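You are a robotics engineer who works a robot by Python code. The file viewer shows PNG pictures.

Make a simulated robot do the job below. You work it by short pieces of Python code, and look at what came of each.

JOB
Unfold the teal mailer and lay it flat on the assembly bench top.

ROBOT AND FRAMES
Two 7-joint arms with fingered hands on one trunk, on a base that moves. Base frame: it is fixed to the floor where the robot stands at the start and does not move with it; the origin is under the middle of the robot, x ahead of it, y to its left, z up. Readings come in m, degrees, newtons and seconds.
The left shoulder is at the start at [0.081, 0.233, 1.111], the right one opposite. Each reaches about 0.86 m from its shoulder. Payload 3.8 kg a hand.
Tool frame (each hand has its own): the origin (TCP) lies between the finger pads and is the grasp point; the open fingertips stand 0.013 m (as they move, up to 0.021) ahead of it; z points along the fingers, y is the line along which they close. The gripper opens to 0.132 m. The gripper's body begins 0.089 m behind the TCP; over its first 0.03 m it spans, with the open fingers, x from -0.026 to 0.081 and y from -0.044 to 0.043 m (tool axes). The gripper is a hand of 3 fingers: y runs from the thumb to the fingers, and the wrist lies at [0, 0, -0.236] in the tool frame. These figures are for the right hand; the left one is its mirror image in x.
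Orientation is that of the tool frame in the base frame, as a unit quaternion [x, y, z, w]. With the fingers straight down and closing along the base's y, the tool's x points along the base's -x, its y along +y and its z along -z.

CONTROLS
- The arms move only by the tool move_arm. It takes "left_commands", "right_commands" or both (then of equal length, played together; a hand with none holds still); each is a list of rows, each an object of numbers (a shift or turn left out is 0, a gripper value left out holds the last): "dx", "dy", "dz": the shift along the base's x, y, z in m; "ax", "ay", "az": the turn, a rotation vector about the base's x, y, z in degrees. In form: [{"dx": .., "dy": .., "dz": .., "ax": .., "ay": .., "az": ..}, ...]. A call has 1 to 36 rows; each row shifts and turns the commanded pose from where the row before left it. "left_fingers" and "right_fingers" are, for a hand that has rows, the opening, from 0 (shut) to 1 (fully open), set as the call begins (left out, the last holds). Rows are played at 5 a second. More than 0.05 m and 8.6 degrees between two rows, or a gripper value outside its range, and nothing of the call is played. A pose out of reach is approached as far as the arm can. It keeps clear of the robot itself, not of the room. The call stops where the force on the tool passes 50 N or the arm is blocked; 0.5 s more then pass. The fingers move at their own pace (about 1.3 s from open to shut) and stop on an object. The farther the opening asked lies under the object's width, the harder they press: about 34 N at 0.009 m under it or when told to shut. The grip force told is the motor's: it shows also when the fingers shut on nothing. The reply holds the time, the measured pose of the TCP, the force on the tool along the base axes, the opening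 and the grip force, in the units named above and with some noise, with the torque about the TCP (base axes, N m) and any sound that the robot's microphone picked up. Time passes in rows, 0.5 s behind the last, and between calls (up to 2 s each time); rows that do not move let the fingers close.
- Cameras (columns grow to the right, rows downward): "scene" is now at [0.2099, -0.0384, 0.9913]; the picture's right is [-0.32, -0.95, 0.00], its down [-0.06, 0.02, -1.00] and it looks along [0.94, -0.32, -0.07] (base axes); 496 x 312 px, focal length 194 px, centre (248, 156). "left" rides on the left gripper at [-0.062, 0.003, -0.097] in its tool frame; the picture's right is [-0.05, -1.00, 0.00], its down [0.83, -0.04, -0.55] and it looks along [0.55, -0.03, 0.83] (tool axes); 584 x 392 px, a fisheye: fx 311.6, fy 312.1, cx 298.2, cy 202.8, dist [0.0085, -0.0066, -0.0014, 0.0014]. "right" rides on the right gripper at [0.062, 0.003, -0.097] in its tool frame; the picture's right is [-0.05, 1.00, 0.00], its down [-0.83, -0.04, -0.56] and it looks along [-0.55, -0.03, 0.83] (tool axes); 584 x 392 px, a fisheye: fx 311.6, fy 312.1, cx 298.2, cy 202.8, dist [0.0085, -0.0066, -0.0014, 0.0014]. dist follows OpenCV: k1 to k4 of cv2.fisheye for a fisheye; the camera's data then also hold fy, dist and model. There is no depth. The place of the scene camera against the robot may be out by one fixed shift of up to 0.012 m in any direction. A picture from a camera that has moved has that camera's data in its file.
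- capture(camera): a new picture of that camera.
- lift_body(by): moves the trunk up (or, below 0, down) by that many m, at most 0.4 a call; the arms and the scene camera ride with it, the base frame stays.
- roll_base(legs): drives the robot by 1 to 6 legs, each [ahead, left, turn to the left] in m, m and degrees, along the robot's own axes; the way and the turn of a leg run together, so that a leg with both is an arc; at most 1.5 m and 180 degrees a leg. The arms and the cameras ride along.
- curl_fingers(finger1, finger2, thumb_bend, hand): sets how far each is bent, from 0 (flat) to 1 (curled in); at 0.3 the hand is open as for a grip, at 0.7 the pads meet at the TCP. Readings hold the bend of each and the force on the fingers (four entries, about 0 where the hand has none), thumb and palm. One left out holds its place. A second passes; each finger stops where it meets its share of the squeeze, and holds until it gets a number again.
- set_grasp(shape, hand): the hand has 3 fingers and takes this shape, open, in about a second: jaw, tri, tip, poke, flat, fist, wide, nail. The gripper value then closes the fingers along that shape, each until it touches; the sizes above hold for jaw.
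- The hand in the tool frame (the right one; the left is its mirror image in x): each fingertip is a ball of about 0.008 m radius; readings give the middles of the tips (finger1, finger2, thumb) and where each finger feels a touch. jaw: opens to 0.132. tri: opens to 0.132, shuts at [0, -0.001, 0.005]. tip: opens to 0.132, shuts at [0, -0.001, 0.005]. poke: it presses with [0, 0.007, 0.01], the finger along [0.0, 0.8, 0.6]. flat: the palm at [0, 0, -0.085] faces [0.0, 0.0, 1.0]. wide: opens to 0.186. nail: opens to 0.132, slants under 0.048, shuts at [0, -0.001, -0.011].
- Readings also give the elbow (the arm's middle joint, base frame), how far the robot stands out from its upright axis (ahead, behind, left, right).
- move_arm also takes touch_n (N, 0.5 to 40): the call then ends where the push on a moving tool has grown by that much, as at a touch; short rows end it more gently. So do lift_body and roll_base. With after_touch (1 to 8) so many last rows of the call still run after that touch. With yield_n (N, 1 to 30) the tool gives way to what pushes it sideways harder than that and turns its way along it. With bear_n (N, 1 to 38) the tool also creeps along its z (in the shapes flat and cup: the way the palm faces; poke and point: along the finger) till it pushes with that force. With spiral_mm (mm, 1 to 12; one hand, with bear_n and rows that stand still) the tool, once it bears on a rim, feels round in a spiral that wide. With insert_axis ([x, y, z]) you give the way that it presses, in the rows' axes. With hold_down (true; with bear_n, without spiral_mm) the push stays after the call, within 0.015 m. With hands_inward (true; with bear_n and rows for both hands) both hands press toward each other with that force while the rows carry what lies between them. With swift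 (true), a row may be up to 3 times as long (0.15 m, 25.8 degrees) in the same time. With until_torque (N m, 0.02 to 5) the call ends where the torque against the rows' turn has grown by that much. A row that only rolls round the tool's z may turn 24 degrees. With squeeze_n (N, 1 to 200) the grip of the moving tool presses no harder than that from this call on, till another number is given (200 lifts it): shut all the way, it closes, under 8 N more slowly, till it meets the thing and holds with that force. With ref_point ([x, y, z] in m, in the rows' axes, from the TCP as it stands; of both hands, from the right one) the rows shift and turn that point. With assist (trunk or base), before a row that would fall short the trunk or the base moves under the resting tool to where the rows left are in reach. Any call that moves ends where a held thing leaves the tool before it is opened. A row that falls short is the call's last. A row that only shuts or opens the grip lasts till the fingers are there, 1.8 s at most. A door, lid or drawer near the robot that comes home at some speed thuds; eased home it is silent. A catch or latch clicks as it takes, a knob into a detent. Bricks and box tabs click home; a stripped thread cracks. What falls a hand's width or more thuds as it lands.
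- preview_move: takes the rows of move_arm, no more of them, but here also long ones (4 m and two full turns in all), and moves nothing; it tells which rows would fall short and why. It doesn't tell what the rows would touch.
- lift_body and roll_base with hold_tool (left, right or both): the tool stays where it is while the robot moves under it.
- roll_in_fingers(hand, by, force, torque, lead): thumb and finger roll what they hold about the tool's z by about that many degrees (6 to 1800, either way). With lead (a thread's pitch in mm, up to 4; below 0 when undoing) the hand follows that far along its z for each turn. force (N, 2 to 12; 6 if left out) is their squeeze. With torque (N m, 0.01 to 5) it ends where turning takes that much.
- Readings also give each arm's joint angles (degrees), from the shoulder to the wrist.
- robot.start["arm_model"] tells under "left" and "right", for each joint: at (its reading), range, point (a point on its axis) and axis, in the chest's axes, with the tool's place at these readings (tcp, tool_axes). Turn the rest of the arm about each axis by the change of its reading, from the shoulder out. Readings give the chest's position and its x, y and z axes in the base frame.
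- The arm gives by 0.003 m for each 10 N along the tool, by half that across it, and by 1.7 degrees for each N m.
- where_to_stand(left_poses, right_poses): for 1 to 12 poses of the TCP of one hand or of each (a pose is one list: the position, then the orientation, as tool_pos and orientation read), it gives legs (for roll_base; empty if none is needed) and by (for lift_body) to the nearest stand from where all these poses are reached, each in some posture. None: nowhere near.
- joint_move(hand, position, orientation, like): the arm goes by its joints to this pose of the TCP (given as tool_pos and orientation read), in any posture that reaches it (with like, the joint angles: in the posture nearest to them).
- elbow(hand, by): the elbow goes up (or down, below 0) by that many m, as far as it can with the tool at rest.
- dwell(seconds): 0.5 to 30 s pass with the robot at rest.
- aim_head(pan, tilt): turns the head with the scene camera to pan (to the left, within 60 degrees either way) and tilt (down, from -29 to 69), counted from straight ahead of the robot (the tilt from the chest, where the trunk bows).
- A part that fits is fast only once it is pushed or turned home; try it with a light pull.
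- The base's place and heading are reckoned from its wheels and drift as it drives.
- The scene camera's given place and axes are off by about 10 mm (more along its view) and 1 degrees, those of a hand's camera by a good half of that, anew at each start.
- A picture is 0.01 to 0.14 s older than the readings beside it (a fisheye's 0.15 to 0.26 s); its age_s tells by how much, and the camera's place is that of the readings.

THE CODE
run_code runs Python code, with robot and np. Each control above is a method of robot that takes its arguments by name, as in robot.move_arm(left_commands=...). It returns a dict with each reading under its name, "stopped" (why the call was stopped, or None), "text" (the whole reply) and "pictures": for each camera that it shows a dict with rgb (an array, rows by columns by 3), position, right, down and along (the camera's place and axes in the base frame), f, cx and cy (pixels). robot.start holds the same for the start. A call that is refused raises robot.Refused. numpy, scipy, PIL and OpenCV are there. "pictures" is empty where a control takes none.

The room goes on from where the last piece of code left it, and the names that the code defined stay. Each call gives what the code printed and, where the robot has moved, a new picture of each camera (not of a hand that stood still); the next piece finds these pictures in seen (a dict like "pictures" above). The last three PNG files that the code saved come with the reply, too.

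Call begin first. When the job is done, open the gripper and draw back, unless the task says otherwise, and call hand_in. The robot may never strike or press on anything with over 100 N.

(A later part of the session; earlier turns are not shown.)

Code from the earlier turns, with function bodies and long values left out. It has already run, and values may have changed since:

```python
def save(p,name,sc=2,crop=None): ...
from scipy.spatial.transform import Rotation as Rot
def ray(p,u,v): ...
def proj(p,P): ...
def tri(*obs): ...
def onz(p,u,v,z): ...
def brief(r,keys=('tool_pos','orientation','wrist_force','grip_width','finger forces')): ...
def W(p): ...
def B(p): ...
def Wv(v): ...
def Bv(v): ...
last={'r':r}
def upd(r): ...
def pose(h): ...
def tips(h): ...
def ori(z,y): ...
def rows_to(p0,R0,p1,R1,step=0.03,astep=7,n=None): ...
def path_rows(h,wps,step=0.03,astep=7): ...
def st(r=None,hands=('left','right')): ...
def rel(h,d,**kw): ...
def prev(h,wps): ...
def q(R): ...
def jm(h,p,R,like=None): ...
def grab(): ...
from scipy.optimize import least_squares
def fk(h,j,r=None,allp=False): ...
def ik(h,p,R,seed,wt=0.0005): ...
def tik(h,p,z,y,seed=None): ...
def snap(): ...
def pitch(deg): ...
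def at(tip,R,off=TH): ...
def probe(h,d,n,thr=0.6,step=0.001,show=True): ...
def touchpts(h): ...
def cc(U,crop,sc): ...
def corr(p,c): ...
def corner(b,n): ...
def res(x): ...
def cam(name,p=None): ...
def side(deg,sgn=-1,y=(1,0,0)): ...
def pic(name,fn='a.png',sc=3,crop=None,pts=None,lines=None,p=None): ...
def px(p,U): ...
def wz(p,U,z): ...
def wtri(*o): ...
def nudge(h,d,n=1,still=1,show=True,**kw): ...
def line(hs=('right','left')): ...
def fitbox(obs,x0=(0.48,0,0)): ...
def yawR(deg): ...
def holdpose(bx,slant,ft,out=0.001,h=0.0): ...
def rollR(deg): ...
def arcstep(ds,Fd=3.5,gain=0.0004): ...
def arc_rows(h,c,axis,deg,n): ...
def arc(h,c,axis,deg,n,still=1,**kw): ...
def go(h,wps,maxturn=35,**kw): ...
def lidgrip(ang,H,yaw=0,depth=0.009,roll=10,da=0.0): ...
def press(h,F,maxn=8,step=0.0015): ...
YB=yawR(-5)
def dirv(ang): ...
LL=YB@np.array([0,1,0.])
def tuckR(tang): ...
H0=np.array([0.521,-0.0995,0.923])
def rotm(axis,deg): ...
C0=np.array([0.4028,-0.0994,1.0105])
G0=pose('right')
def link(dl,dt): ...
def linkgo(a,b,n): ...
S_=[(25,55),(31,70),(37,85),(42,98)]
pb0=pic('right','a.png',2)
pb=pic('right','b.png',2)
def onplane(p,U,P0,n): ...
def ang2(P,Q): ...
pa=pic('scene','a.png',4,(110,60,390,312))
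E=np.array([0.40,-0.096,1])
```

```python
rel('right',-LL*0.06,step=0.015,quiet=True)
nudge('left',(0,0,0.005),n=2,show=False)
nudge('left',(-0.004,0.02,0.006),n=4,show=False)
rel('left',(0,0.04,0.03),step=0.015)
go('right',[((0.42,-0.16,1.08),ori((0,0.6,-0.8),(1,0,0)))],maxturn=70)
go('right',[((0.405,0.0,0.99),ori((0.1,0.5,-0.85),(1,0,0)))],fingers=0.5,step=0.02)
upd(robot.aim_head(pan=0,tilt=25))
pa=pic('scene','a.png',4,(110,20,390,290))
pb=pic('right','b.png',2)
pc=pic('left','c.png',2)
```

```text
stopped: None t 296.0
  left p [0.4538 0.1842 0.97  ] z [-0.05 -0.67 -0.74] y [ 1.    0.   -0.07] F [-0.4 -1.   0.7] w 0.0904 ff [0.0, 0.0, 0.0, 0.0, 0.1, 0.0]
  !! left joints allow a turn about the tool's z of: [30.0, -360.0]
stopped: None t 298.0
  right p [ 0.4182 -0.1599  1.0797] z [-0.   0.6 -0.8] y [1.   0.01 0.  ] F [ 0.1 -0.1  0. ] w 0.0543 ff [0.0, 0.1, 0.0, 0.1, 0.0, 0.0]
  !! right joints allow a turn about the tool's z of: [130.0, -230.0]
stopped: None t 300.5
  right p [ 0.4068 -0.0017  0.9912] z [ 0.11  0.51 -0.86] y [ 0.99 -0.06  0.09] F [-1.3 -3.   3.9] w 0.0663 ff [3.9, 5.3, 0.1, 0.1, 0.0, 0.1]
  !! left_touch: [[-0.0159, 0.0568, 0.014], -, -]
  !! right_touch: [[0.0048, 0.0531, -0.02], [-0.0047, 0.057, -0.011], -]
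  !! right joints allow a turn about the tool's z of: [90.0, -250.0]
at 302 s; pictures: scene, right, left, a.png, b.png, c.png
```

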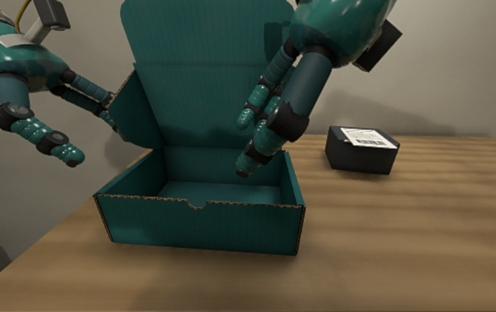

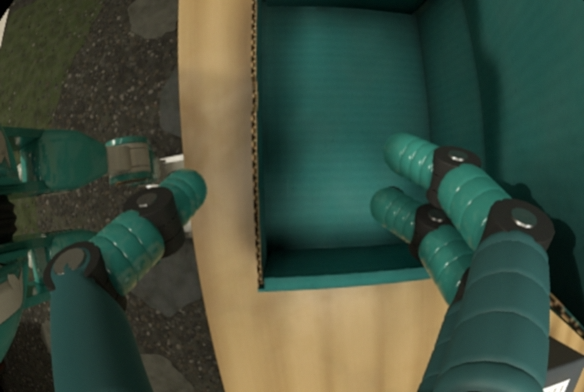

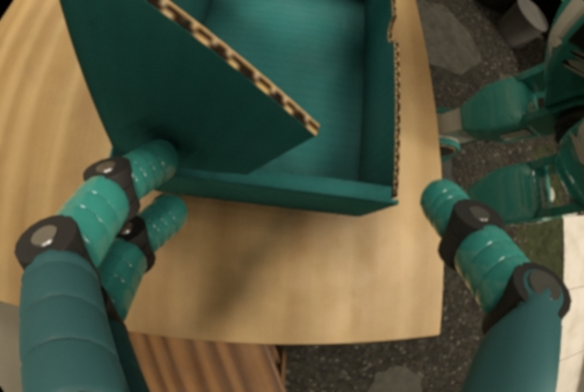

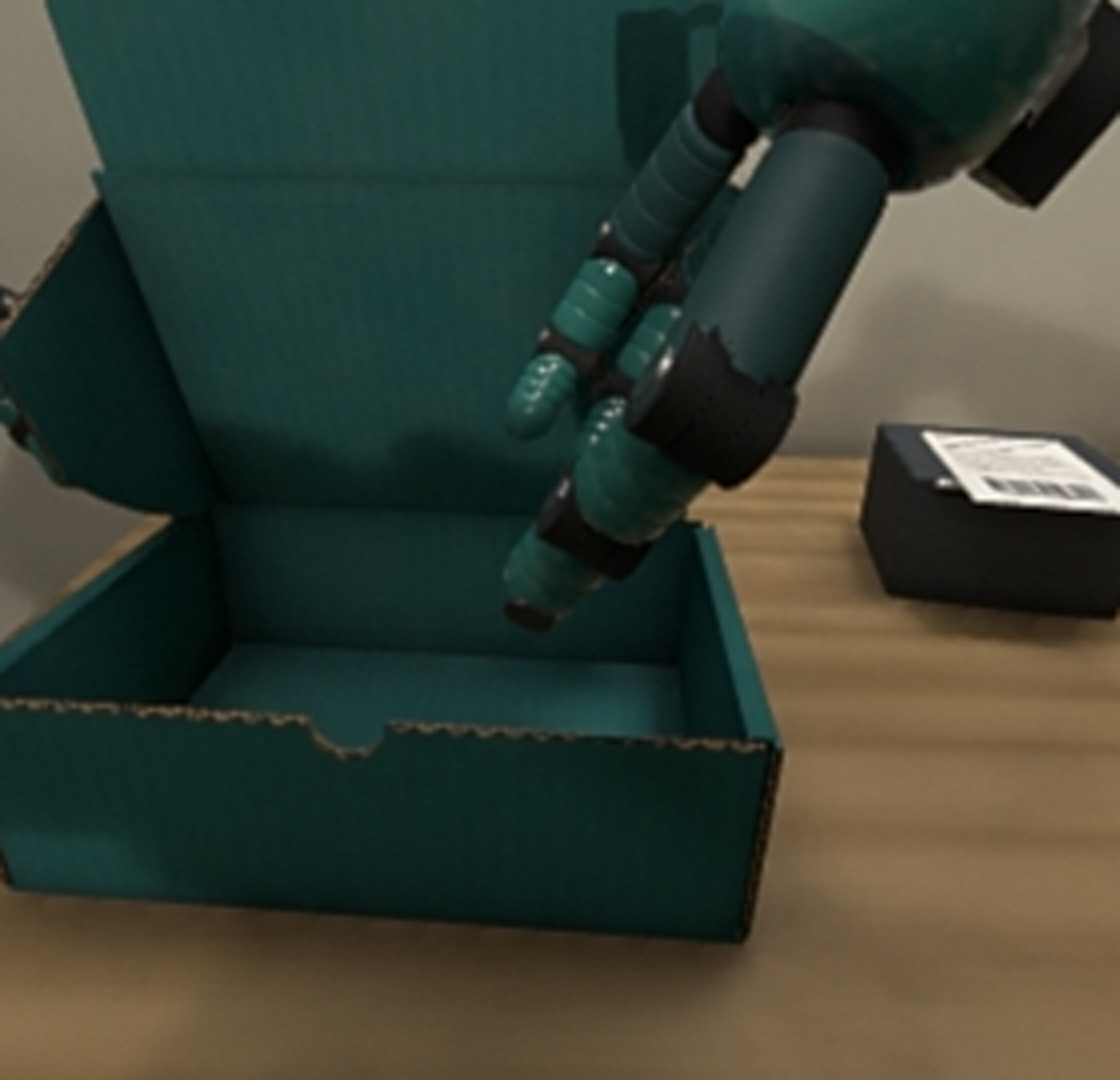

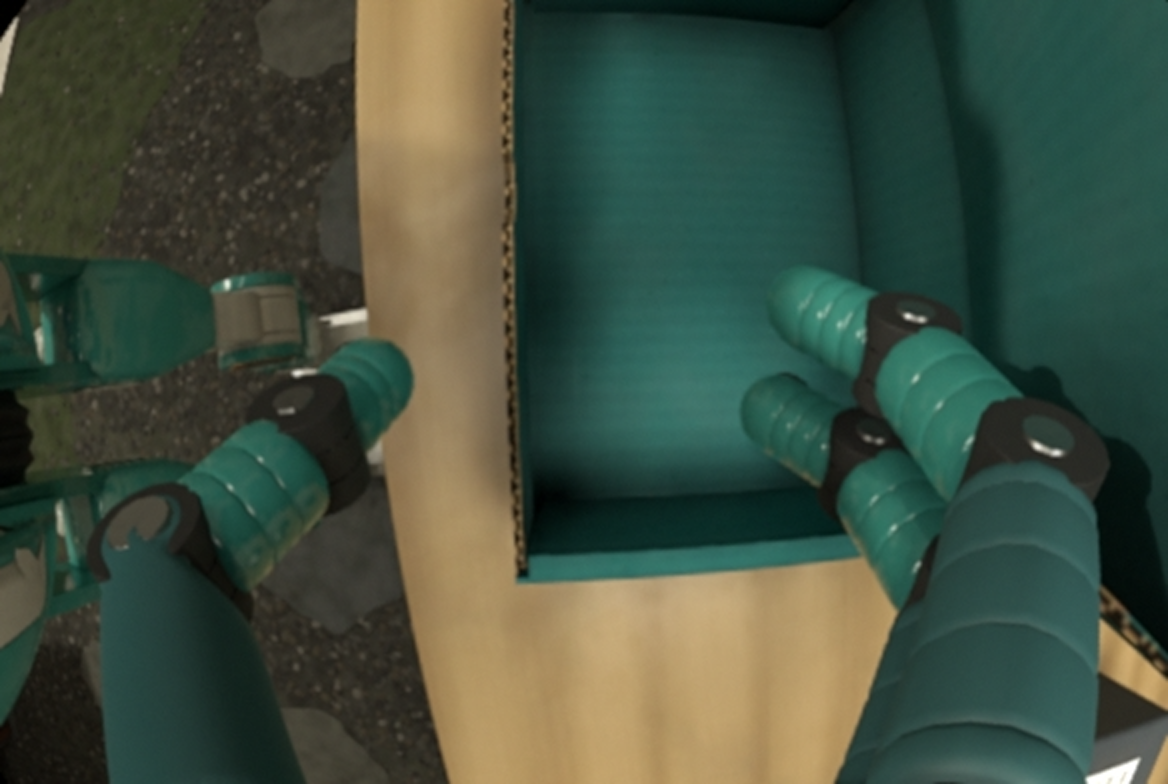

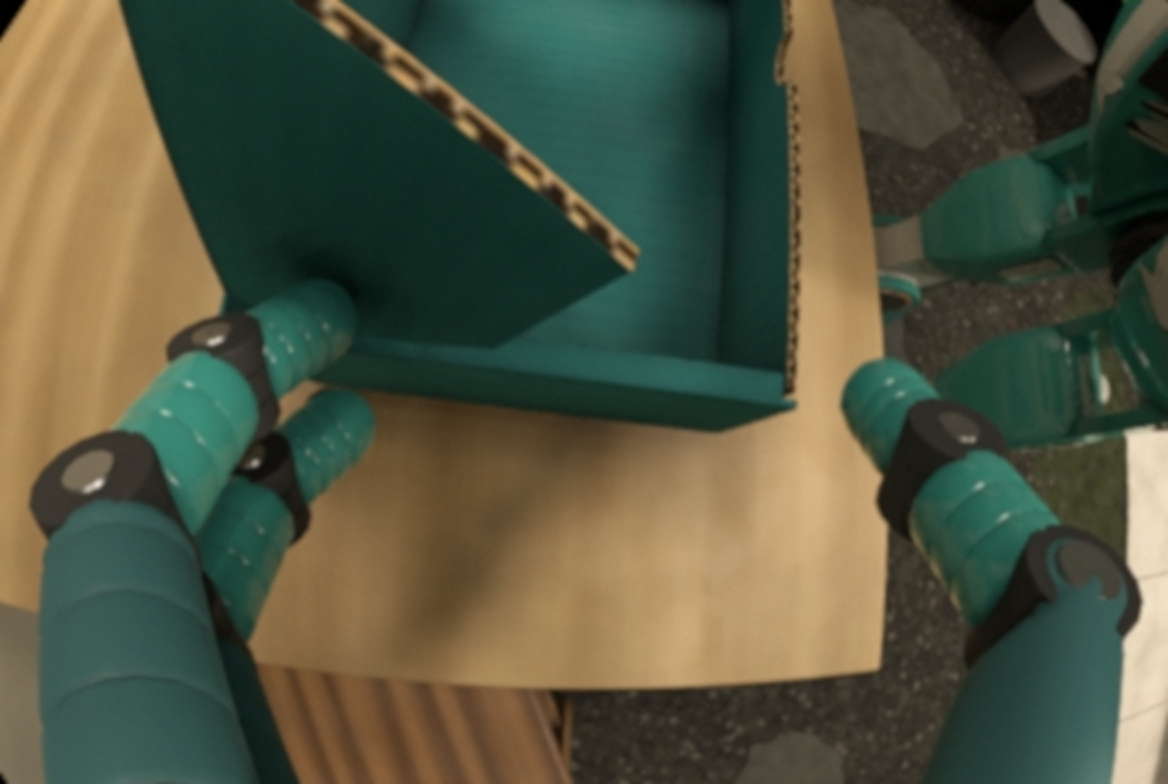

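```python
nudge('right',(-0.02,-0.003,0.004),n=4)
rel('left',(0,0.035,0.0),step=0.015)
pa=pic('scene','a.png',3,(60,0,390,290))
def bright(p,fn,sc,crop,g=0.6):
    im=p['rgb'][crop[1]:crop[3],crop[0]:crop[2]].astype(float)/255
    im=(im**g*255).astype(np.uint8); q_=dict(p); save(im,fn,sc); q_['_v']=(crop,sc); return q_
pb=bright(cam('right'),'b.png',4,(220,0,500,310))
pc=pic('left','c.png',2)
```

```text
r thumb [0.3444 0.0006 0.9873] F [-0.1 -0.1 -0.8] ff [0.  0.1 0.  0. ] touch None
  l thumb [0.399  0.1792 0.9704] F [-0.1  0.1 -0.4] ff [0.1 0.1 0.1 0. ] touch None
stopped: None t 304.0
  left p [0.4541 0.2175 0.9701] z [-0.05 -0.67 -0.74] y [ 1.    0.01 -0.07] F [-0.7 -0.1  0.2] w 0.09 ff [0.1, 0.1, 0.0, 0.1, 0.0, 0.1]
  !! left joints allow a turn about the tool's z of: [20.0, -360.0]
at 304 s; pictures: scene, right, left, a.png, b.png, c.png
```

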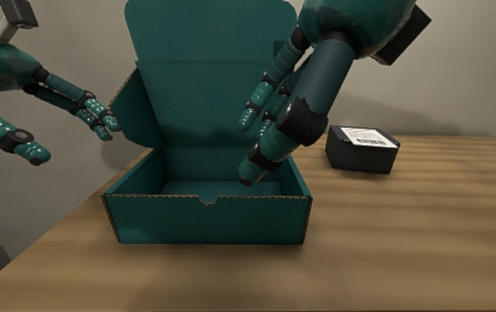

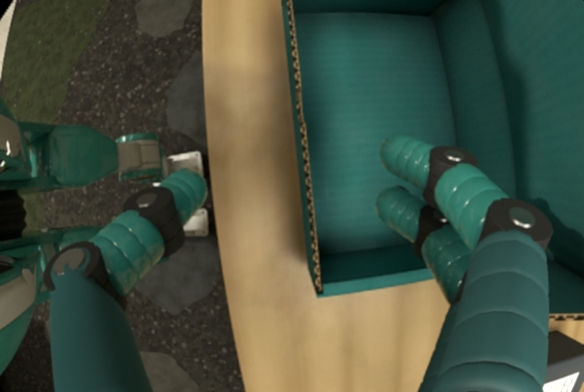

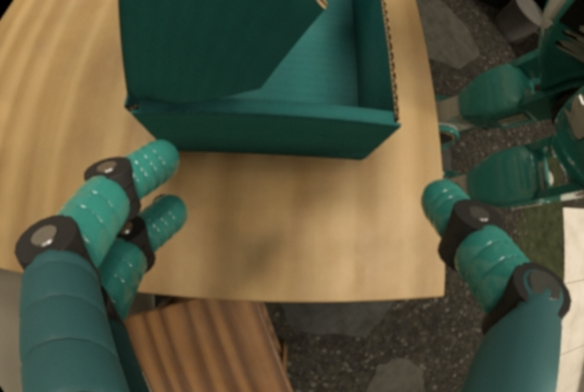

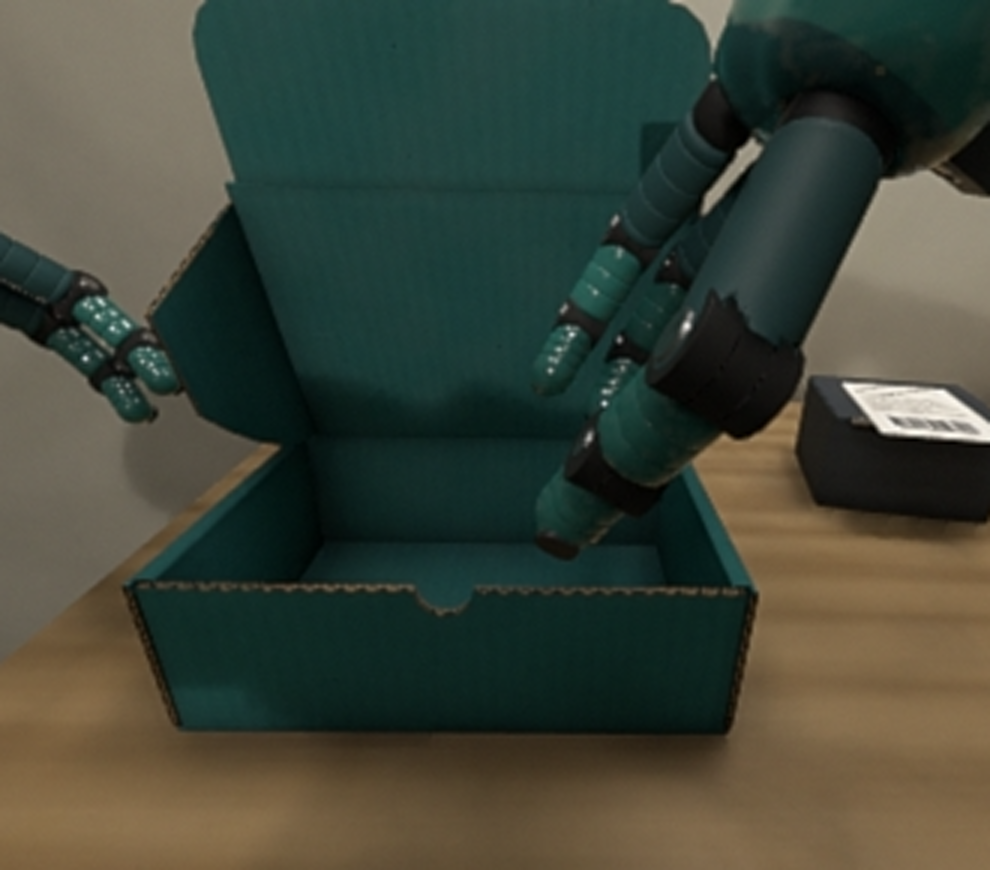

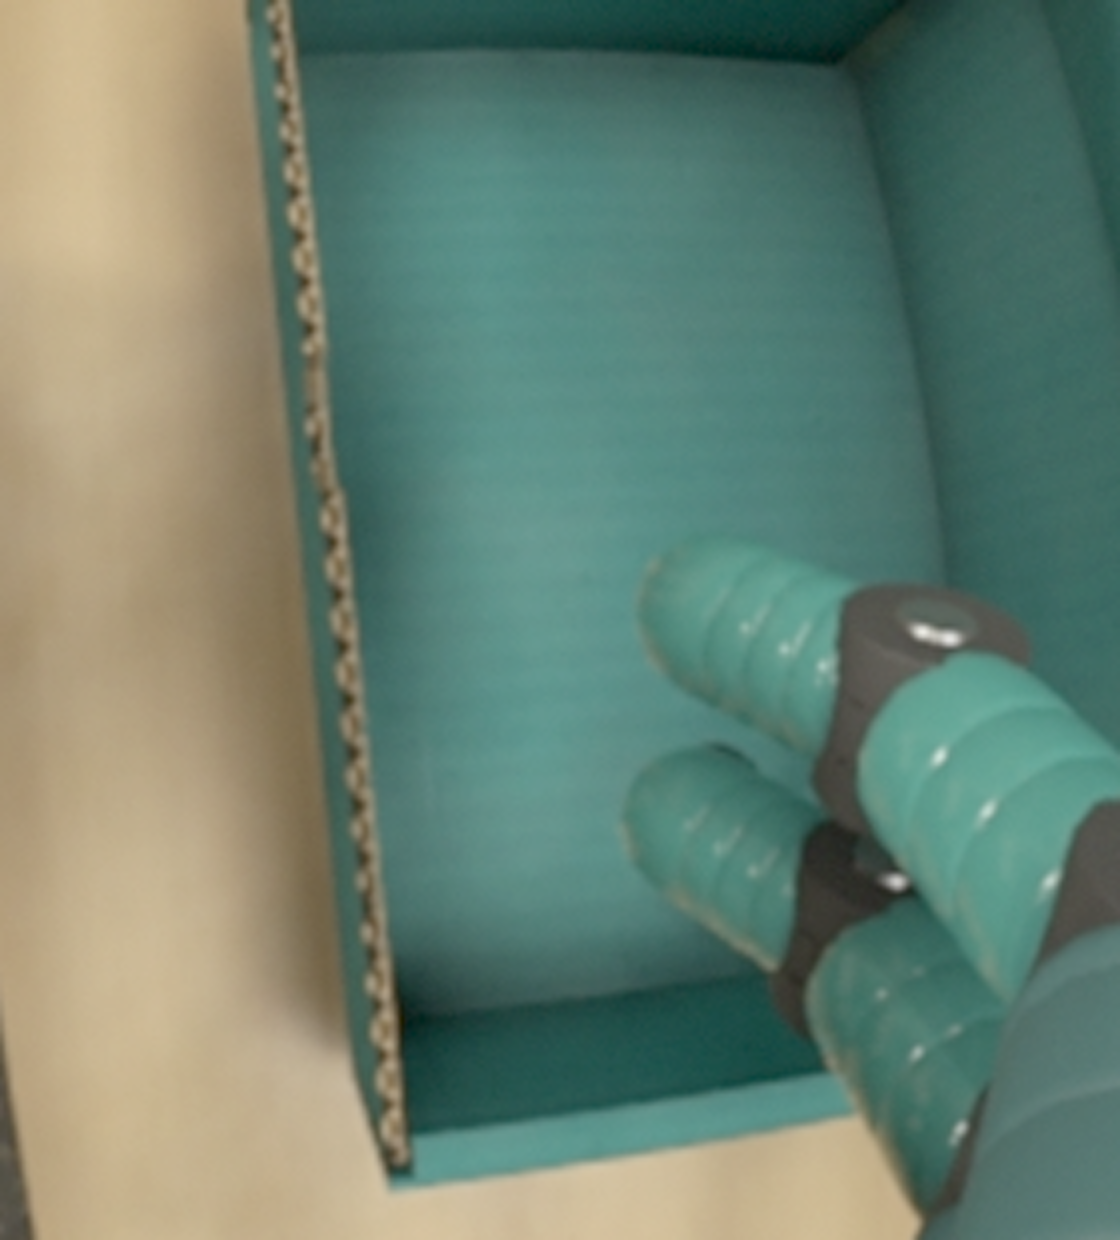

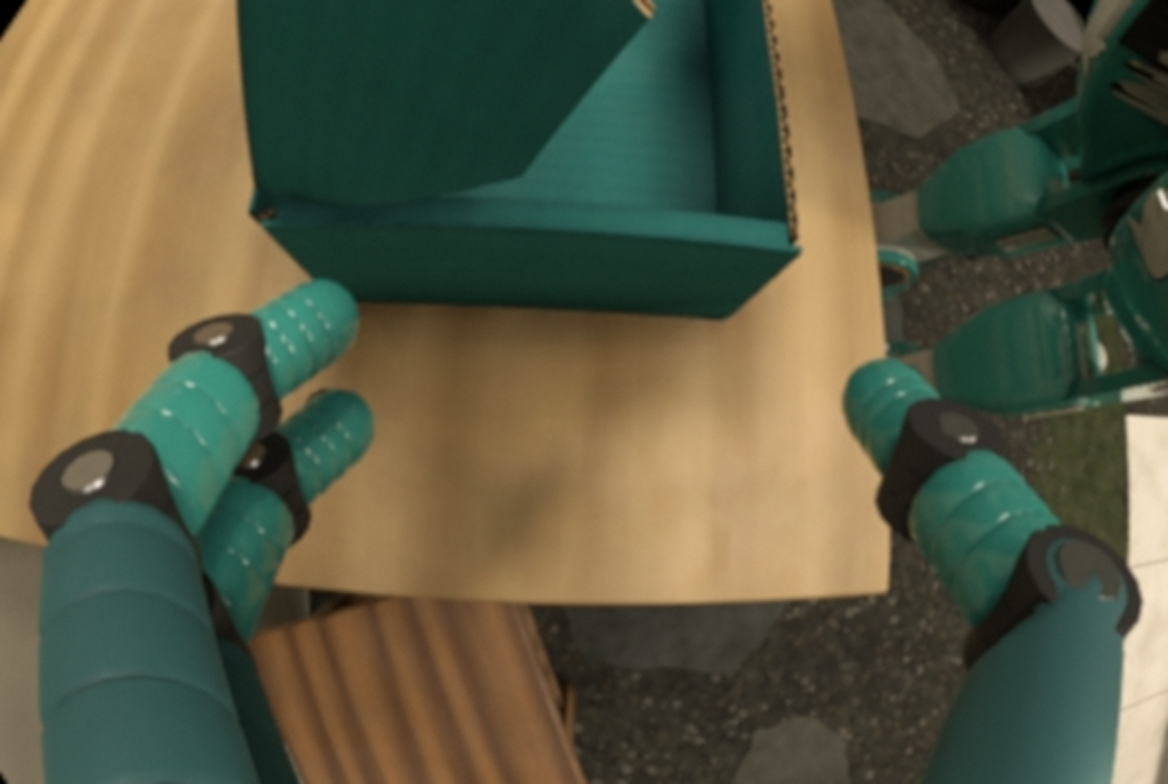

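```python
M=dict(a=0.475,l=0.045,yaw=1.0,front=90,back=87,lid=8,tuck=-7,dustL=78,dustR=78,
       sideL=90,sideR=90,spL=90,spR=90,inL=90,inR=90,eFL=90,eFR=90,eBL=90,eBR=90,z=0.8515)
GD=dict(u=0.072,v=0.1155,hf=0.0725,hb=0.0725,wf=0.1095,lid=0.143,wl=0.1045,tuck=0.068,wt=0.100,dust=0.06,hs=0.0725,sp=0.0065,hi=0.070,ear=0.068)
def panels(M,G=GD):
    Y=yawR(M['yaw']);o=np.array([M['a'],M['l'],M['z']]);P={}
    def child(F,s0,t0,d,ang):
        o,e1,e2,n=F; oo=o+s0*e1+t0*e2; out=d[0]*e1+d[1]*e2; al=np.cross(n,out)
        c,s=np.cos(np.radians(ang)),np.sin(np.radians(ang))
        return (oo,c*out+s*n,al,c*n-s*out)
    def poly(name,F,pts): P[name]=(np.array([F[0]+s*F[1]+t*F[2] for s,t in pts]),F)
    rect=lambda L,w:[(0,-w),(L,-w),(L,w),(0,w)]
    F0=(o,Y[:,0],Y[:,1],Y[:,2]); poly('base',F0,[(-G['u'],-G['v']),(G['u'],-G['v']),(G['u'],G['v']),(-G['u'],G['v'])])
    Ff=child(F0,-G['u'],0,(-1,0),M['front']);poly('front',Ff,rect(G['hf'],G['wf']))
    Fb=child(F0,G['u'],0,(1,0),M['back']);poly('back',Fb,rect(G['hb'],G['wf']))
    Fl=child(Fb,G['hb'],0,(1,0),M['lid']);poly('lid',Fl,rect(G['lid'],G['wl']))
    Ft=child(Fl,G['lid'],0,(1,0),M['tuck']);w=G['wt'];L=G['tuck'];poly('tuck',Ft,[(0,-w),(L-.015,-w),(L,-w+.018),(L,w-.018),(L-.015,w),(0,w)])
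    for S,sg in(('L',1),('R',-1)):
        Fd=child(Fl,G['lid']/2,sg*G['wl'],(0,sg),M['dust'+S]);d=G['dust']
        poly('dust'+S,Fd,[(0,-sg*0.064),(d,-sg*0.042),(d,sg*0.02),(0.035,sg*0.055),(0,sg*0.066)])
        Fs=child(F0,0,sg*G['v'],(0,sg),M['side'+S]);poly('side'+S,Fs,rect(G['hs'],0.0745))
        Fp=child(Fs,G['hs'],0,(1,0),M['sp'+S]);poly('sp'+S,Fp,rect(G['sp'],0.07))
        Fi=child(Fp,G['sp'],0,(1,0),M['in'+S]);poly('in'+S,Fi,rect(G['hi'],0.069))
        Fe=child(Ff,G['hf']/2,-sg*(G['wf']+.0025),(0,-sg),M['eF'+S]);poly('eF'+S,Fe,rect(G['ear'],0.033))
        Fe=child(Fb,G['hb']/2,sg*(G['wf']+.0025),(0,sg),M['eB'+S]);poly('eB'+S,Fe,rect(G['ear'],0.033))
    return P
def mlines(M,skip=()):
    return [(V[i],V[(i+1)%len(V)]) for k,(V,F) in panels(M).items() if k not in skip for i in range(len(V))]
def pdist(X,V,F):
    n=F[3];h=(X-V[0])@n;Xp=X-np.outer(h,n);ins=np.ones(len(X),bool);de=np.full(len(X),9.);c=V.mean(0)
    for i in range(len(V)):
        a,b=V[i],V[(i+1)%len(V)];e=b-a;m=np.cross(n,e);m*=np.sign(m@(c-a));ins&=((Xp-a)@m>=0)
        t=np.clip((X-a)@e/(e@e),0,1);de=np.minimum(de,np.linalg.norm(X-a-np.outer(t,e),axis=1))
    return np.where(ins,abs(h),de)-0.0015
def handsph(h,ft=None):
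    ft=np.array(last['r'][h+'_fingertips'] if ft is None else ft);S=[];N=[];mx=1 if h=='right' else -1
    for i,t in enumerate(ft):
        sg=-1 if i==2 else 1;y=sg*t[1]
        ys=[-0.022,-0.002,0.008,0.075,0.102]
        mid=(np.interp(y,ys,[0.034,0.037,0.040,0.060,0.070]),np.interp(y,ys,[-0.04,-0.040,-0.040,-0.048,-0.057]))
        dis=(np.interp(y,ys,[0.0,0.014,0.021,0.072,0.091]),np.interp(y,ys,[-0.028,-0.015,-0.015,-0.018,-0.032]))
        ch=np.array([[t[0],sg*0.031,-0.088],[t[0],sg*mid[0],mid[1]],[t[0],sg*dis[0],dis[1]],t])
        for k,(n,rr) in enumerate([(6,0.0105),(4,0.0095),(3,0.0085)]):
            for s in np.linspace(0,1,n,endpoint=False): S.append([*(ch[k]+(ch[k+1]-ch[k])*s),rr]);N.append('f%d.%d'%(i,k))
        S.append([*t,0.008]);N.append('tip%d'%i)
    for z in(-0.115,-0.135):
        for y in(-0.018,0.018): S.append([0,y,z,0.03]);N.append('body')
    for z in(-0.16,-0.19,-0.22,-0.24): S.append([0,0,z,0.036 if z>-0.2 else 0.045]);N.append('wrist')
    S+=[[mx*0.068,0.003,-0.108,0.02],[mx*0.04,0,-0.12,0.012],[-mx*0.04,0,-0.115,0.018],[-mx*0.04,0,-0.135,0.018]];N+=['cam','cam','aux','aux']
    return np.array(S),N
BLK=[np.array(x) for x in[(0.607,-0.189),(0.585,-0.305),(0.679,-0.323),(0.701,-0.206)]]
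def chk(h,wps,ft=None,lim=0.006,start=None,Mm=None):
    P=panels(Mm or M);S,N=handsph(h,ft);p,R=start or pose(h);out={}
    V=np.array([[*b,0.918] for b in BLK]);P['black']=(V,(0,0,0,np.array([0,0,1.])))
    V=np.array([[*b,0.885] for b in BLK]);P['black2']=(V,(0,0,0,np.array([0,0,1.])))
    oh='left' if h=='right' else 'right';So,No=handsph(oh);po,Ro=pose(oh);Xo=po+So[:,:3]@Ro.T
    for wi,(p1,R1) in enumerate(wps):
        p1=p if p1 is None else np.array(p1,float);R1=R if R1 is None else R1
        rv=Rot.from_matrix(R1@R.T).as_rotvec();n=max(1,int(max(np.linalg.norm(p1-p)/0.006,np.linalg.norm(rv)/0.05)))
        for s in np.linspace(0,1,n+1)[1:]:
            X=p+(p1-p)*s+S[:,:3]@(Rot.from_rotvec(rv*s).as_matrix()@R).T
            D={k:pdist(X,V,F)-S[:,3] for k,(V,F) in P.items()}
            D['bench']=np.where(X[:,0]>0.28,X[:,2]-0.85-S[:,3],1)
            D['other']=(np.linalg.norm(X[:,None]-Xo[None],axis=2)-So[None,:,3]).min(1)-S[:,3]-0.01
            D['head']=np.linalg.norm(X-np.array([0.17,0,1.08]),axis=1)-0.08-S[:,3]
            for k,d in D.items():
                i=d.argmin()
                if d[i]<lim and d[i]<out.get(k,(9,))[0]: out[k]=(round(float(d[i]),4),N[i],'wp%d %.2f'%(wi,s))
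        p,R=p1,R1
    return out
def sgo(h,wps,allow=(),ft=None,tol=0.002,**kw):
    c=chk(h,wps,ft); bad={k:v for k,v in c.items() if v[0]<tol and k not in allow}
    if bad: raise RuntimeError('clearance '+str(bad))
    if c: print('near',c)
    return go(h,wps,**kw)
bx=fitbox([(pa,'FTL',(123,587)),(pa,'FTR',(759,594)),(pa,'FBL',(178,729)),(pa,'FBR',(730,734)),
 (pb,'FTR',(390,1190)),(pc,'BTL',(258,221)),(pc,'FTL',(802,250)),(pc,'FBL',(724,319))])
M.update(a=bx[0],l=bx[1],yaw=np.degrees(bx[2]))
pa=pic('scene','a.png',3,(60,0,390,290),lines=mlines(M))
S,N=handsph('right');p,R=pose('right')
pc=pic('left','c.png',2,lines=mlines(M))
print(chk('right',[(None,None)],lim=0.03))
```

```text
box [0.4719 0.0487] yaw -0.1 res [ 1.2 -0.7 -1.1  0.1  0.1 -0.1 -0.3  0.9  1.3 -1.8  3.3 -1.2 -1.3  0.1
  0.2  0.4]
{}
at 304 s; pictures: a.png, c.png
```

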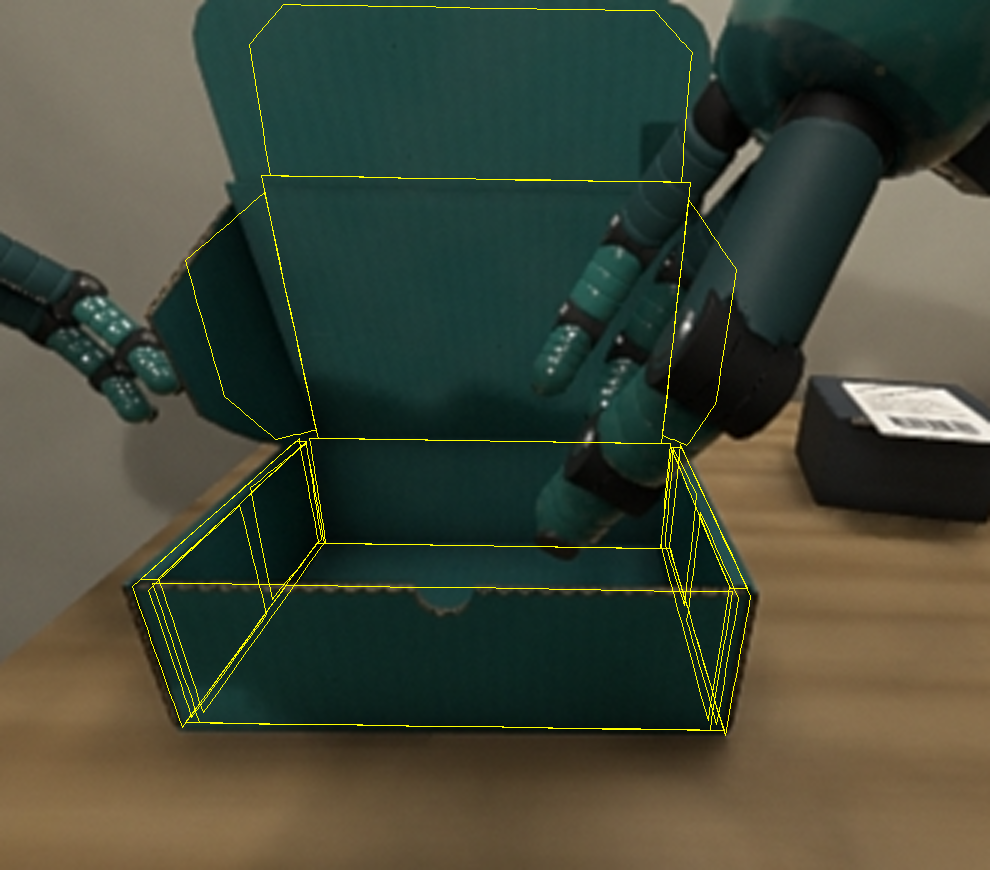

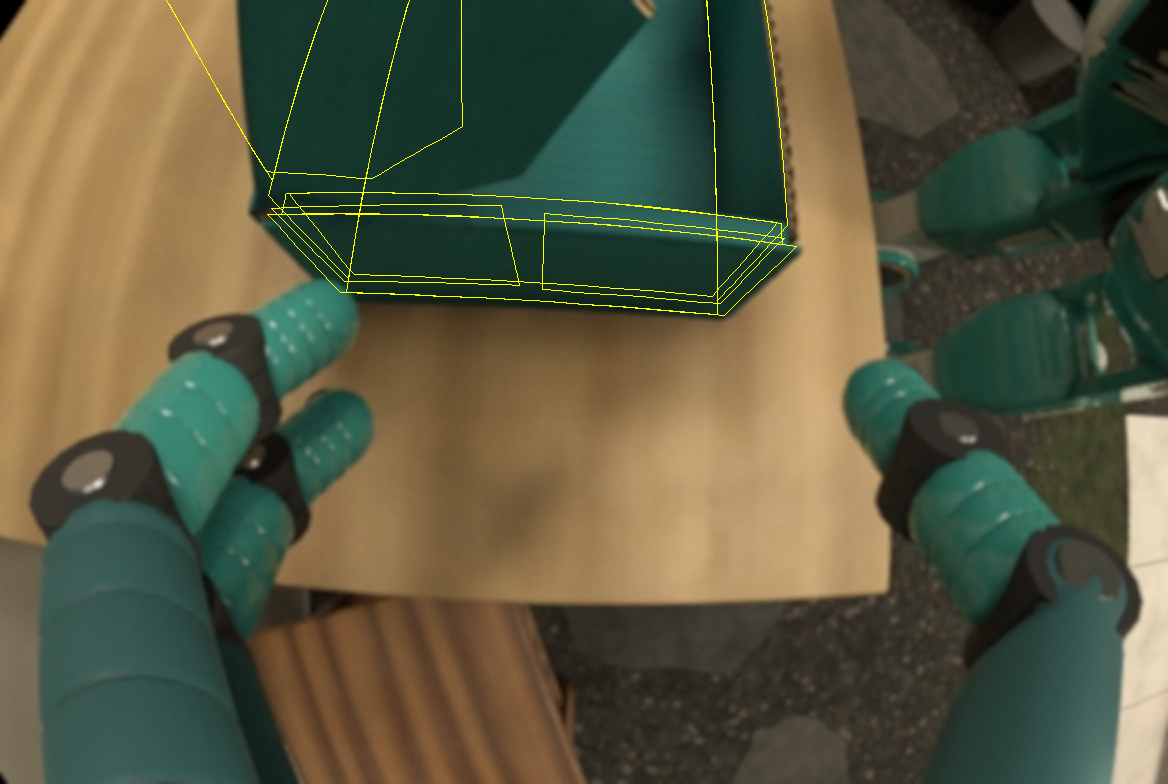

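```python
def fitM(obs,keys,prior=0.02):
    x0=np.array([M[k] if k in M else GD[k] for k in keys],float)
    sc=np.array([0.001 if (k in('a','l','z') or k not in M) else 1. for k in keys])
    def f(x):
        m=dict(M);g=dict(GD)
        for k,v in zip(keys,x0+x*sc): (m if k in M else g)[k]=v
        P=panels(m,g);e=[]
        for p,name,idx,U in obs:
            V=P[name][0];u=np.array(px(p,U))
            if isinstance(idx,int): e+=list(proj(p,B(V[idx]))[0]-u)
            else:
                Q=proj(p,[B(t) for t in np.linspace(V[idx[0]],V[idx[1]],25)]);i=np.linalg.norm((Q[1:]+Q[:-1])/2-u,axis=1).argmin()
                d=Q[i+1]-Q[i];d/=np.linalg.norm(d);w=u-Q[i];e.append(d[0]*w[1]-d[1]*w[0])
        return np.r_[e,prior*x]
    o=least_squares(f,np.zeros(len(keys)))
    for k,v in zip(keys,x0+o.x*sc): (M if k in M else GD)[k]=round(float(v),4)
    print({k:(M if k in M else GD)[k] for k in keys},'res',o.fun[:-len(keys)].round(1))
for k,(V,F) in panels(M).items():
    if k in('lid','tuck','dustL','dustR','front','sideL','sideR','back'): print(k,V.round(3).tolist())
M['lid']=22
sgo('right',[((0.37,-0.08,1.01),None),((0.37,-0.19,1.04),None)],step=0.02)
pa=pic('scene','a.png',3,(60,0,390,290),lines=mlines(M,('eFL','eFR','eBL','eBR','inL','inR')))
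pb=pic('right','b.png',2,lines=mlines(M,('eFL','eFR','eBL','eBR','inL','inR')))
```

```text
front [[0.4, 0.158, 0.852], [0.4, 0.158, 0.924], [0.4, -0.061, 0.924], [0.4, -0.061, 0.852]]
back [[0.544, -0.061, 0.852], [0.547, -0.061, 0.924], [0.548, 0.158, 0.924], [0.544, 0.158, 0.852]]
lid [[0.547, -0.056, 0.924], [0.535, -0.056, 1.066], [0.536, 0.153, 1.066], [0.548, 0.153, 0.924]]
tuck [[0.535, -0.051, 1.066], [0.537, -0.051, 1.119], [0.537, -0.033, 1.134], [0.538, 0.131, 1.134], [0.537, 0.149, 1.119], [0.536, 0.149, 1.066]]
dustL [[0.536, 0.153, 1.059], [0.48, 0.166, 1.032], [0.485, 0.166, 0.97], [0.512, 0.16, 0.937], [0.548, 0.153, 0.929]]
sideL [[0.547, 0.164, 0.852], [0.547, 0.164, 0.924], [0.398, 0.164, 0.924], [0.398, 0.164, 0.852]]
dustR [[0.536, -0.056, 1.059], [0.479, -0.068, 1.032], [0.484, -0.068, 0.97], [0.512, -0.063, 0.937], [0.547, -0.056, 0.929]]
sideR [[0.397, -0.067, 0.852], [0.397, -0.067, 0.924], [0.546, -0.067, 0.924], [0.546, -0.067, 0.852]]
stopped: None t 306.4
  right p [ 0.37   -0.1892  1.0401] z [ 0.1   0.51 -0.85] y [ 0.99 -0.06  0.09] F [-0.5  0.6  0. ] w 0.0653 ff [0.0, 0.1, 0.1, 0.1, 0.0, 0.0]
  !! right joints allow a turn about the tool's z of: [120.0, -230.0]
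at 306 s; pictures: scene, right, a.png, b.png
```

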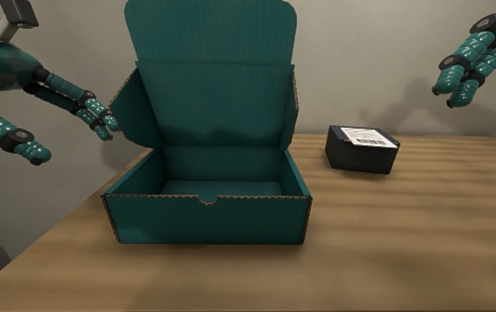

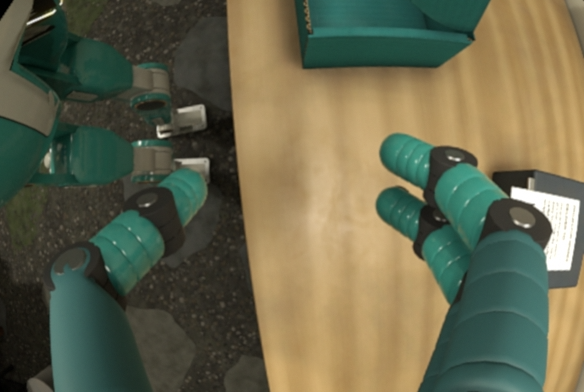

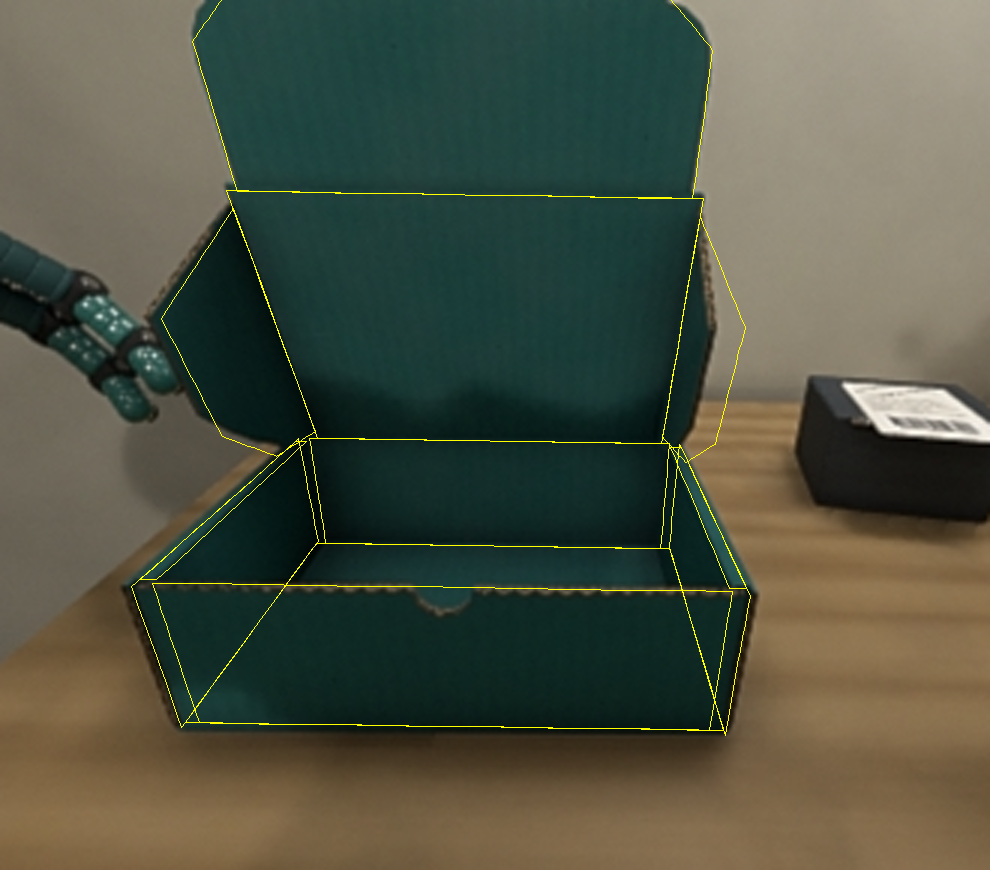

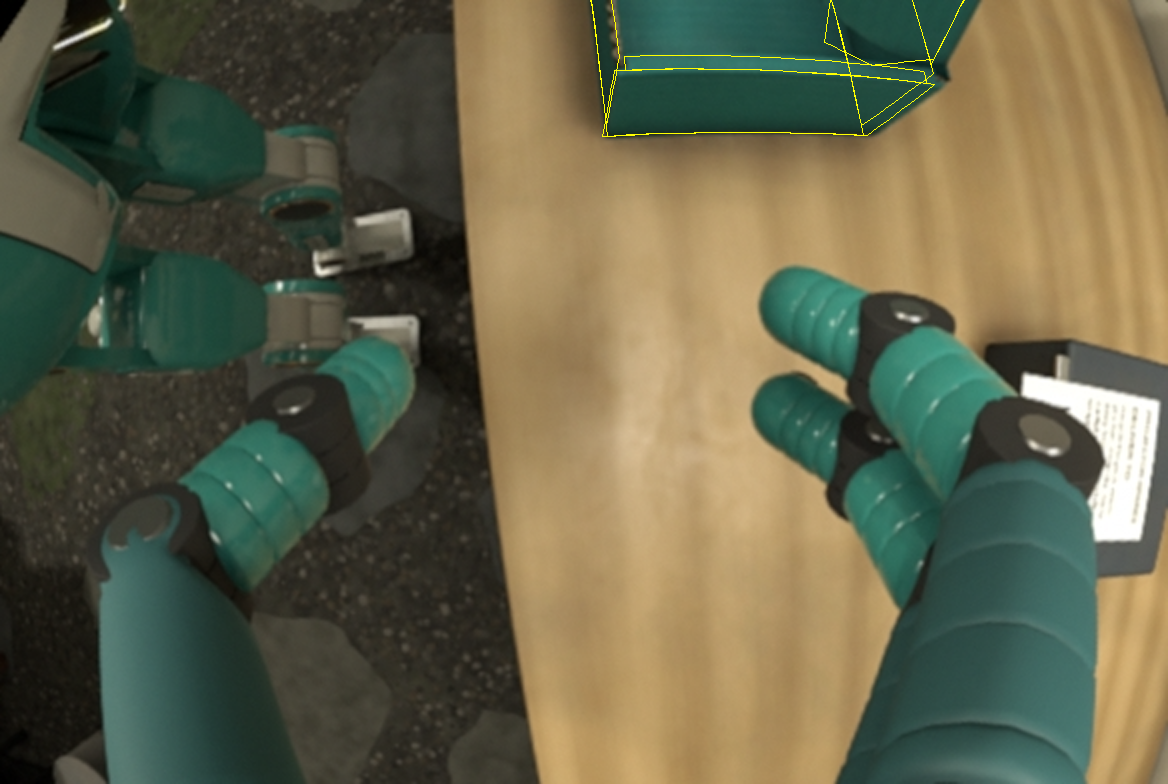

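```python
M.update(back=84,lid=26,dustR=92,dustL=76); GD['dust']=0.062; GD['lid']=0.1445
RF=ori((0.3,-0.2,-0.93),(-1,0,0)); RF=ori(RF[:,2],(-1,0,0))
RF=rollR(-12)@Rot.from_euler('y',-10,degrees=True).as_matrix()@ori((0,0,-1),(-1,0,0)); print(RF)
sgo('left',[((0.42,0.28,1.03),ori((0,-0.3,-0.95),(1,0,0))),((0.40,0.30,1.04),ori((0,-0.2,-1),(0,1,0))),((0.385,0.26,1.02),RF)],maxturn=100,fingers=0.25)
sgo('left',[((0.375,0.11,0.97),RF),((0.397,0.11,0.945),RF)],step=0.02)
print(last['r']['left_joint angles'])
pa=pic('scene','a.png',3,(60,0,390,290),pts=tips('left'))
```

```text
[[ 0.     -0.9848  0.1736]
 [-0.9781 -0.0361 -0.2048]
 [ 0.2079 -0.1699 -0.9633]]
stopped: None t 312.8
  left p [0.3837 0.2609 1.0201] z [ 0.17 -0.21 -0.96] y [-0.98 -0.03 -0.17] F [ 0.2  0.5 -1.5] w 0.0342 ff [0.0, 0.0, 0.0, 0.0, 0.1, 0.0]
  !! left joints allow a turn about the tool's z of: [230.0, -110.0]
stopped: None t 315.3
  left p [0.3963 0.11   0.9442] z [ 0.17 -0.2  -0.96] y [-0.99 -0.04 -0.17] F [ 0.2  0.5 -0.1] w 0.0342 ff [0.1, 0.1, 0.0, 0.0, 0.0, 0.0]
  !! left joints allow a turn about the tool's z of: [250.0, -90.0]
[77.4, 60.9, -63.6, 125.5, -101.1, 77.8, 82.4]
at 315 s; pictures: scene, left, a.png
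```

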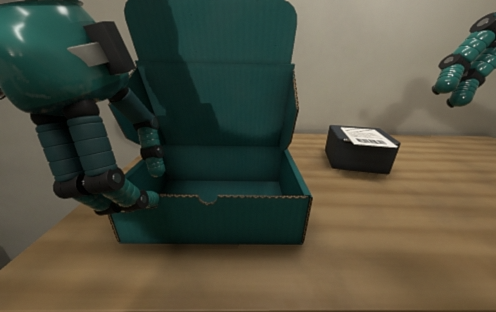

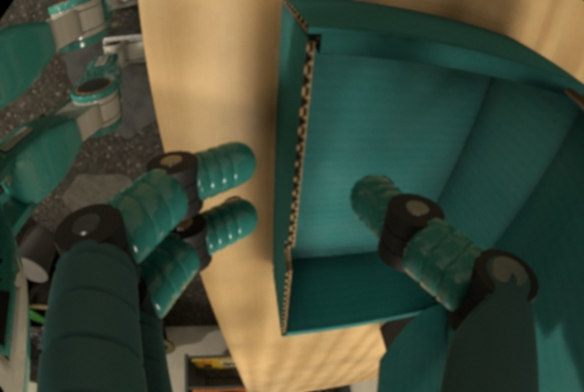

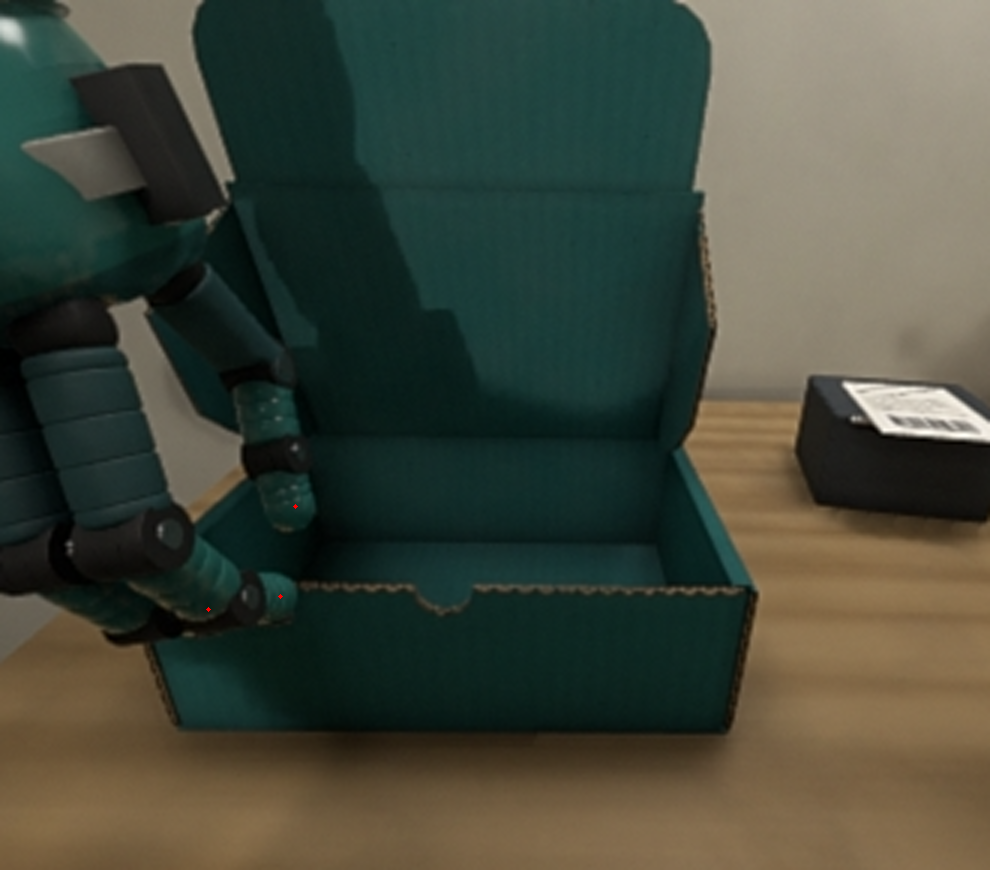

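```python
RF2=rollR(-12)@Rot.from_euler('y',-4,degrees=True).as_matrix()@ori((0,0,-1),(-1,0,0))
sgo('left',[((0.3995,0.11,0.91),RF2)],step=0.008)
r=upd(robot.move_arm(left_commands=[{}]*6,left_fingers=0.0,squeeze_n=15)); line(('left',))
nudge('left',(0.0,-0.03,0.0),n=8,show=False); line(('left',))
nudge('left',(0,0,-0.0015),still=2,show=False); line(('left',))
M['l']-=0.03
pa=pic('scene','a.png',3,(60,0,390,290),lines=mlines(M,('eFL','eFR','eBL','eBR','inL','inR')))
```

```text
stopped: None t 316.6
  left p [0.3998 0.1102 0.9104] z [ 0.07 -0.2  -0.98] y [-1.   -0.02 -0.07] F [-0.1 -1.1  1.4] w 0.0342 ff [0.0, 0.0, 0.0, 0.0, 0.0, 0.1]
  !! left joints allow a turn about the tool's z of: [250.0, -110.0]
  l thumb [0.4076 0.1087 0.9081] F [-1.   0.1  0. ] ff [ 6.6  6.9 13.1  0. ] touch [[0.3988, 0.1206, 0.9032], [0.3987, 0.0988, 0.9077], [0.4022, 0.1097, 0.9081]]
  l thumb [0.4066 0.079  0.9072] F [-0.2 -0.   0.3] ff [ 7.1  6.5 13.4  0. ] touch [[0.3982, 0.0917, 0.9021], [0.3988, 0.0682, 0.9072], [0.4008, 0.0798, 0.9063]]
  l thumb [0.4071 0.0779 0.9073] F [-0.4  0.8  1.7] ff [ 7.2  6.7 13.9  0. ] touch [[0.3985, 0.0907, 0.9024], [0.3985, 0.0684, 0.9072], [0.4005, 0.0786, 0.9065]]
at 322 s; pictures: scene, left, a.png
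```

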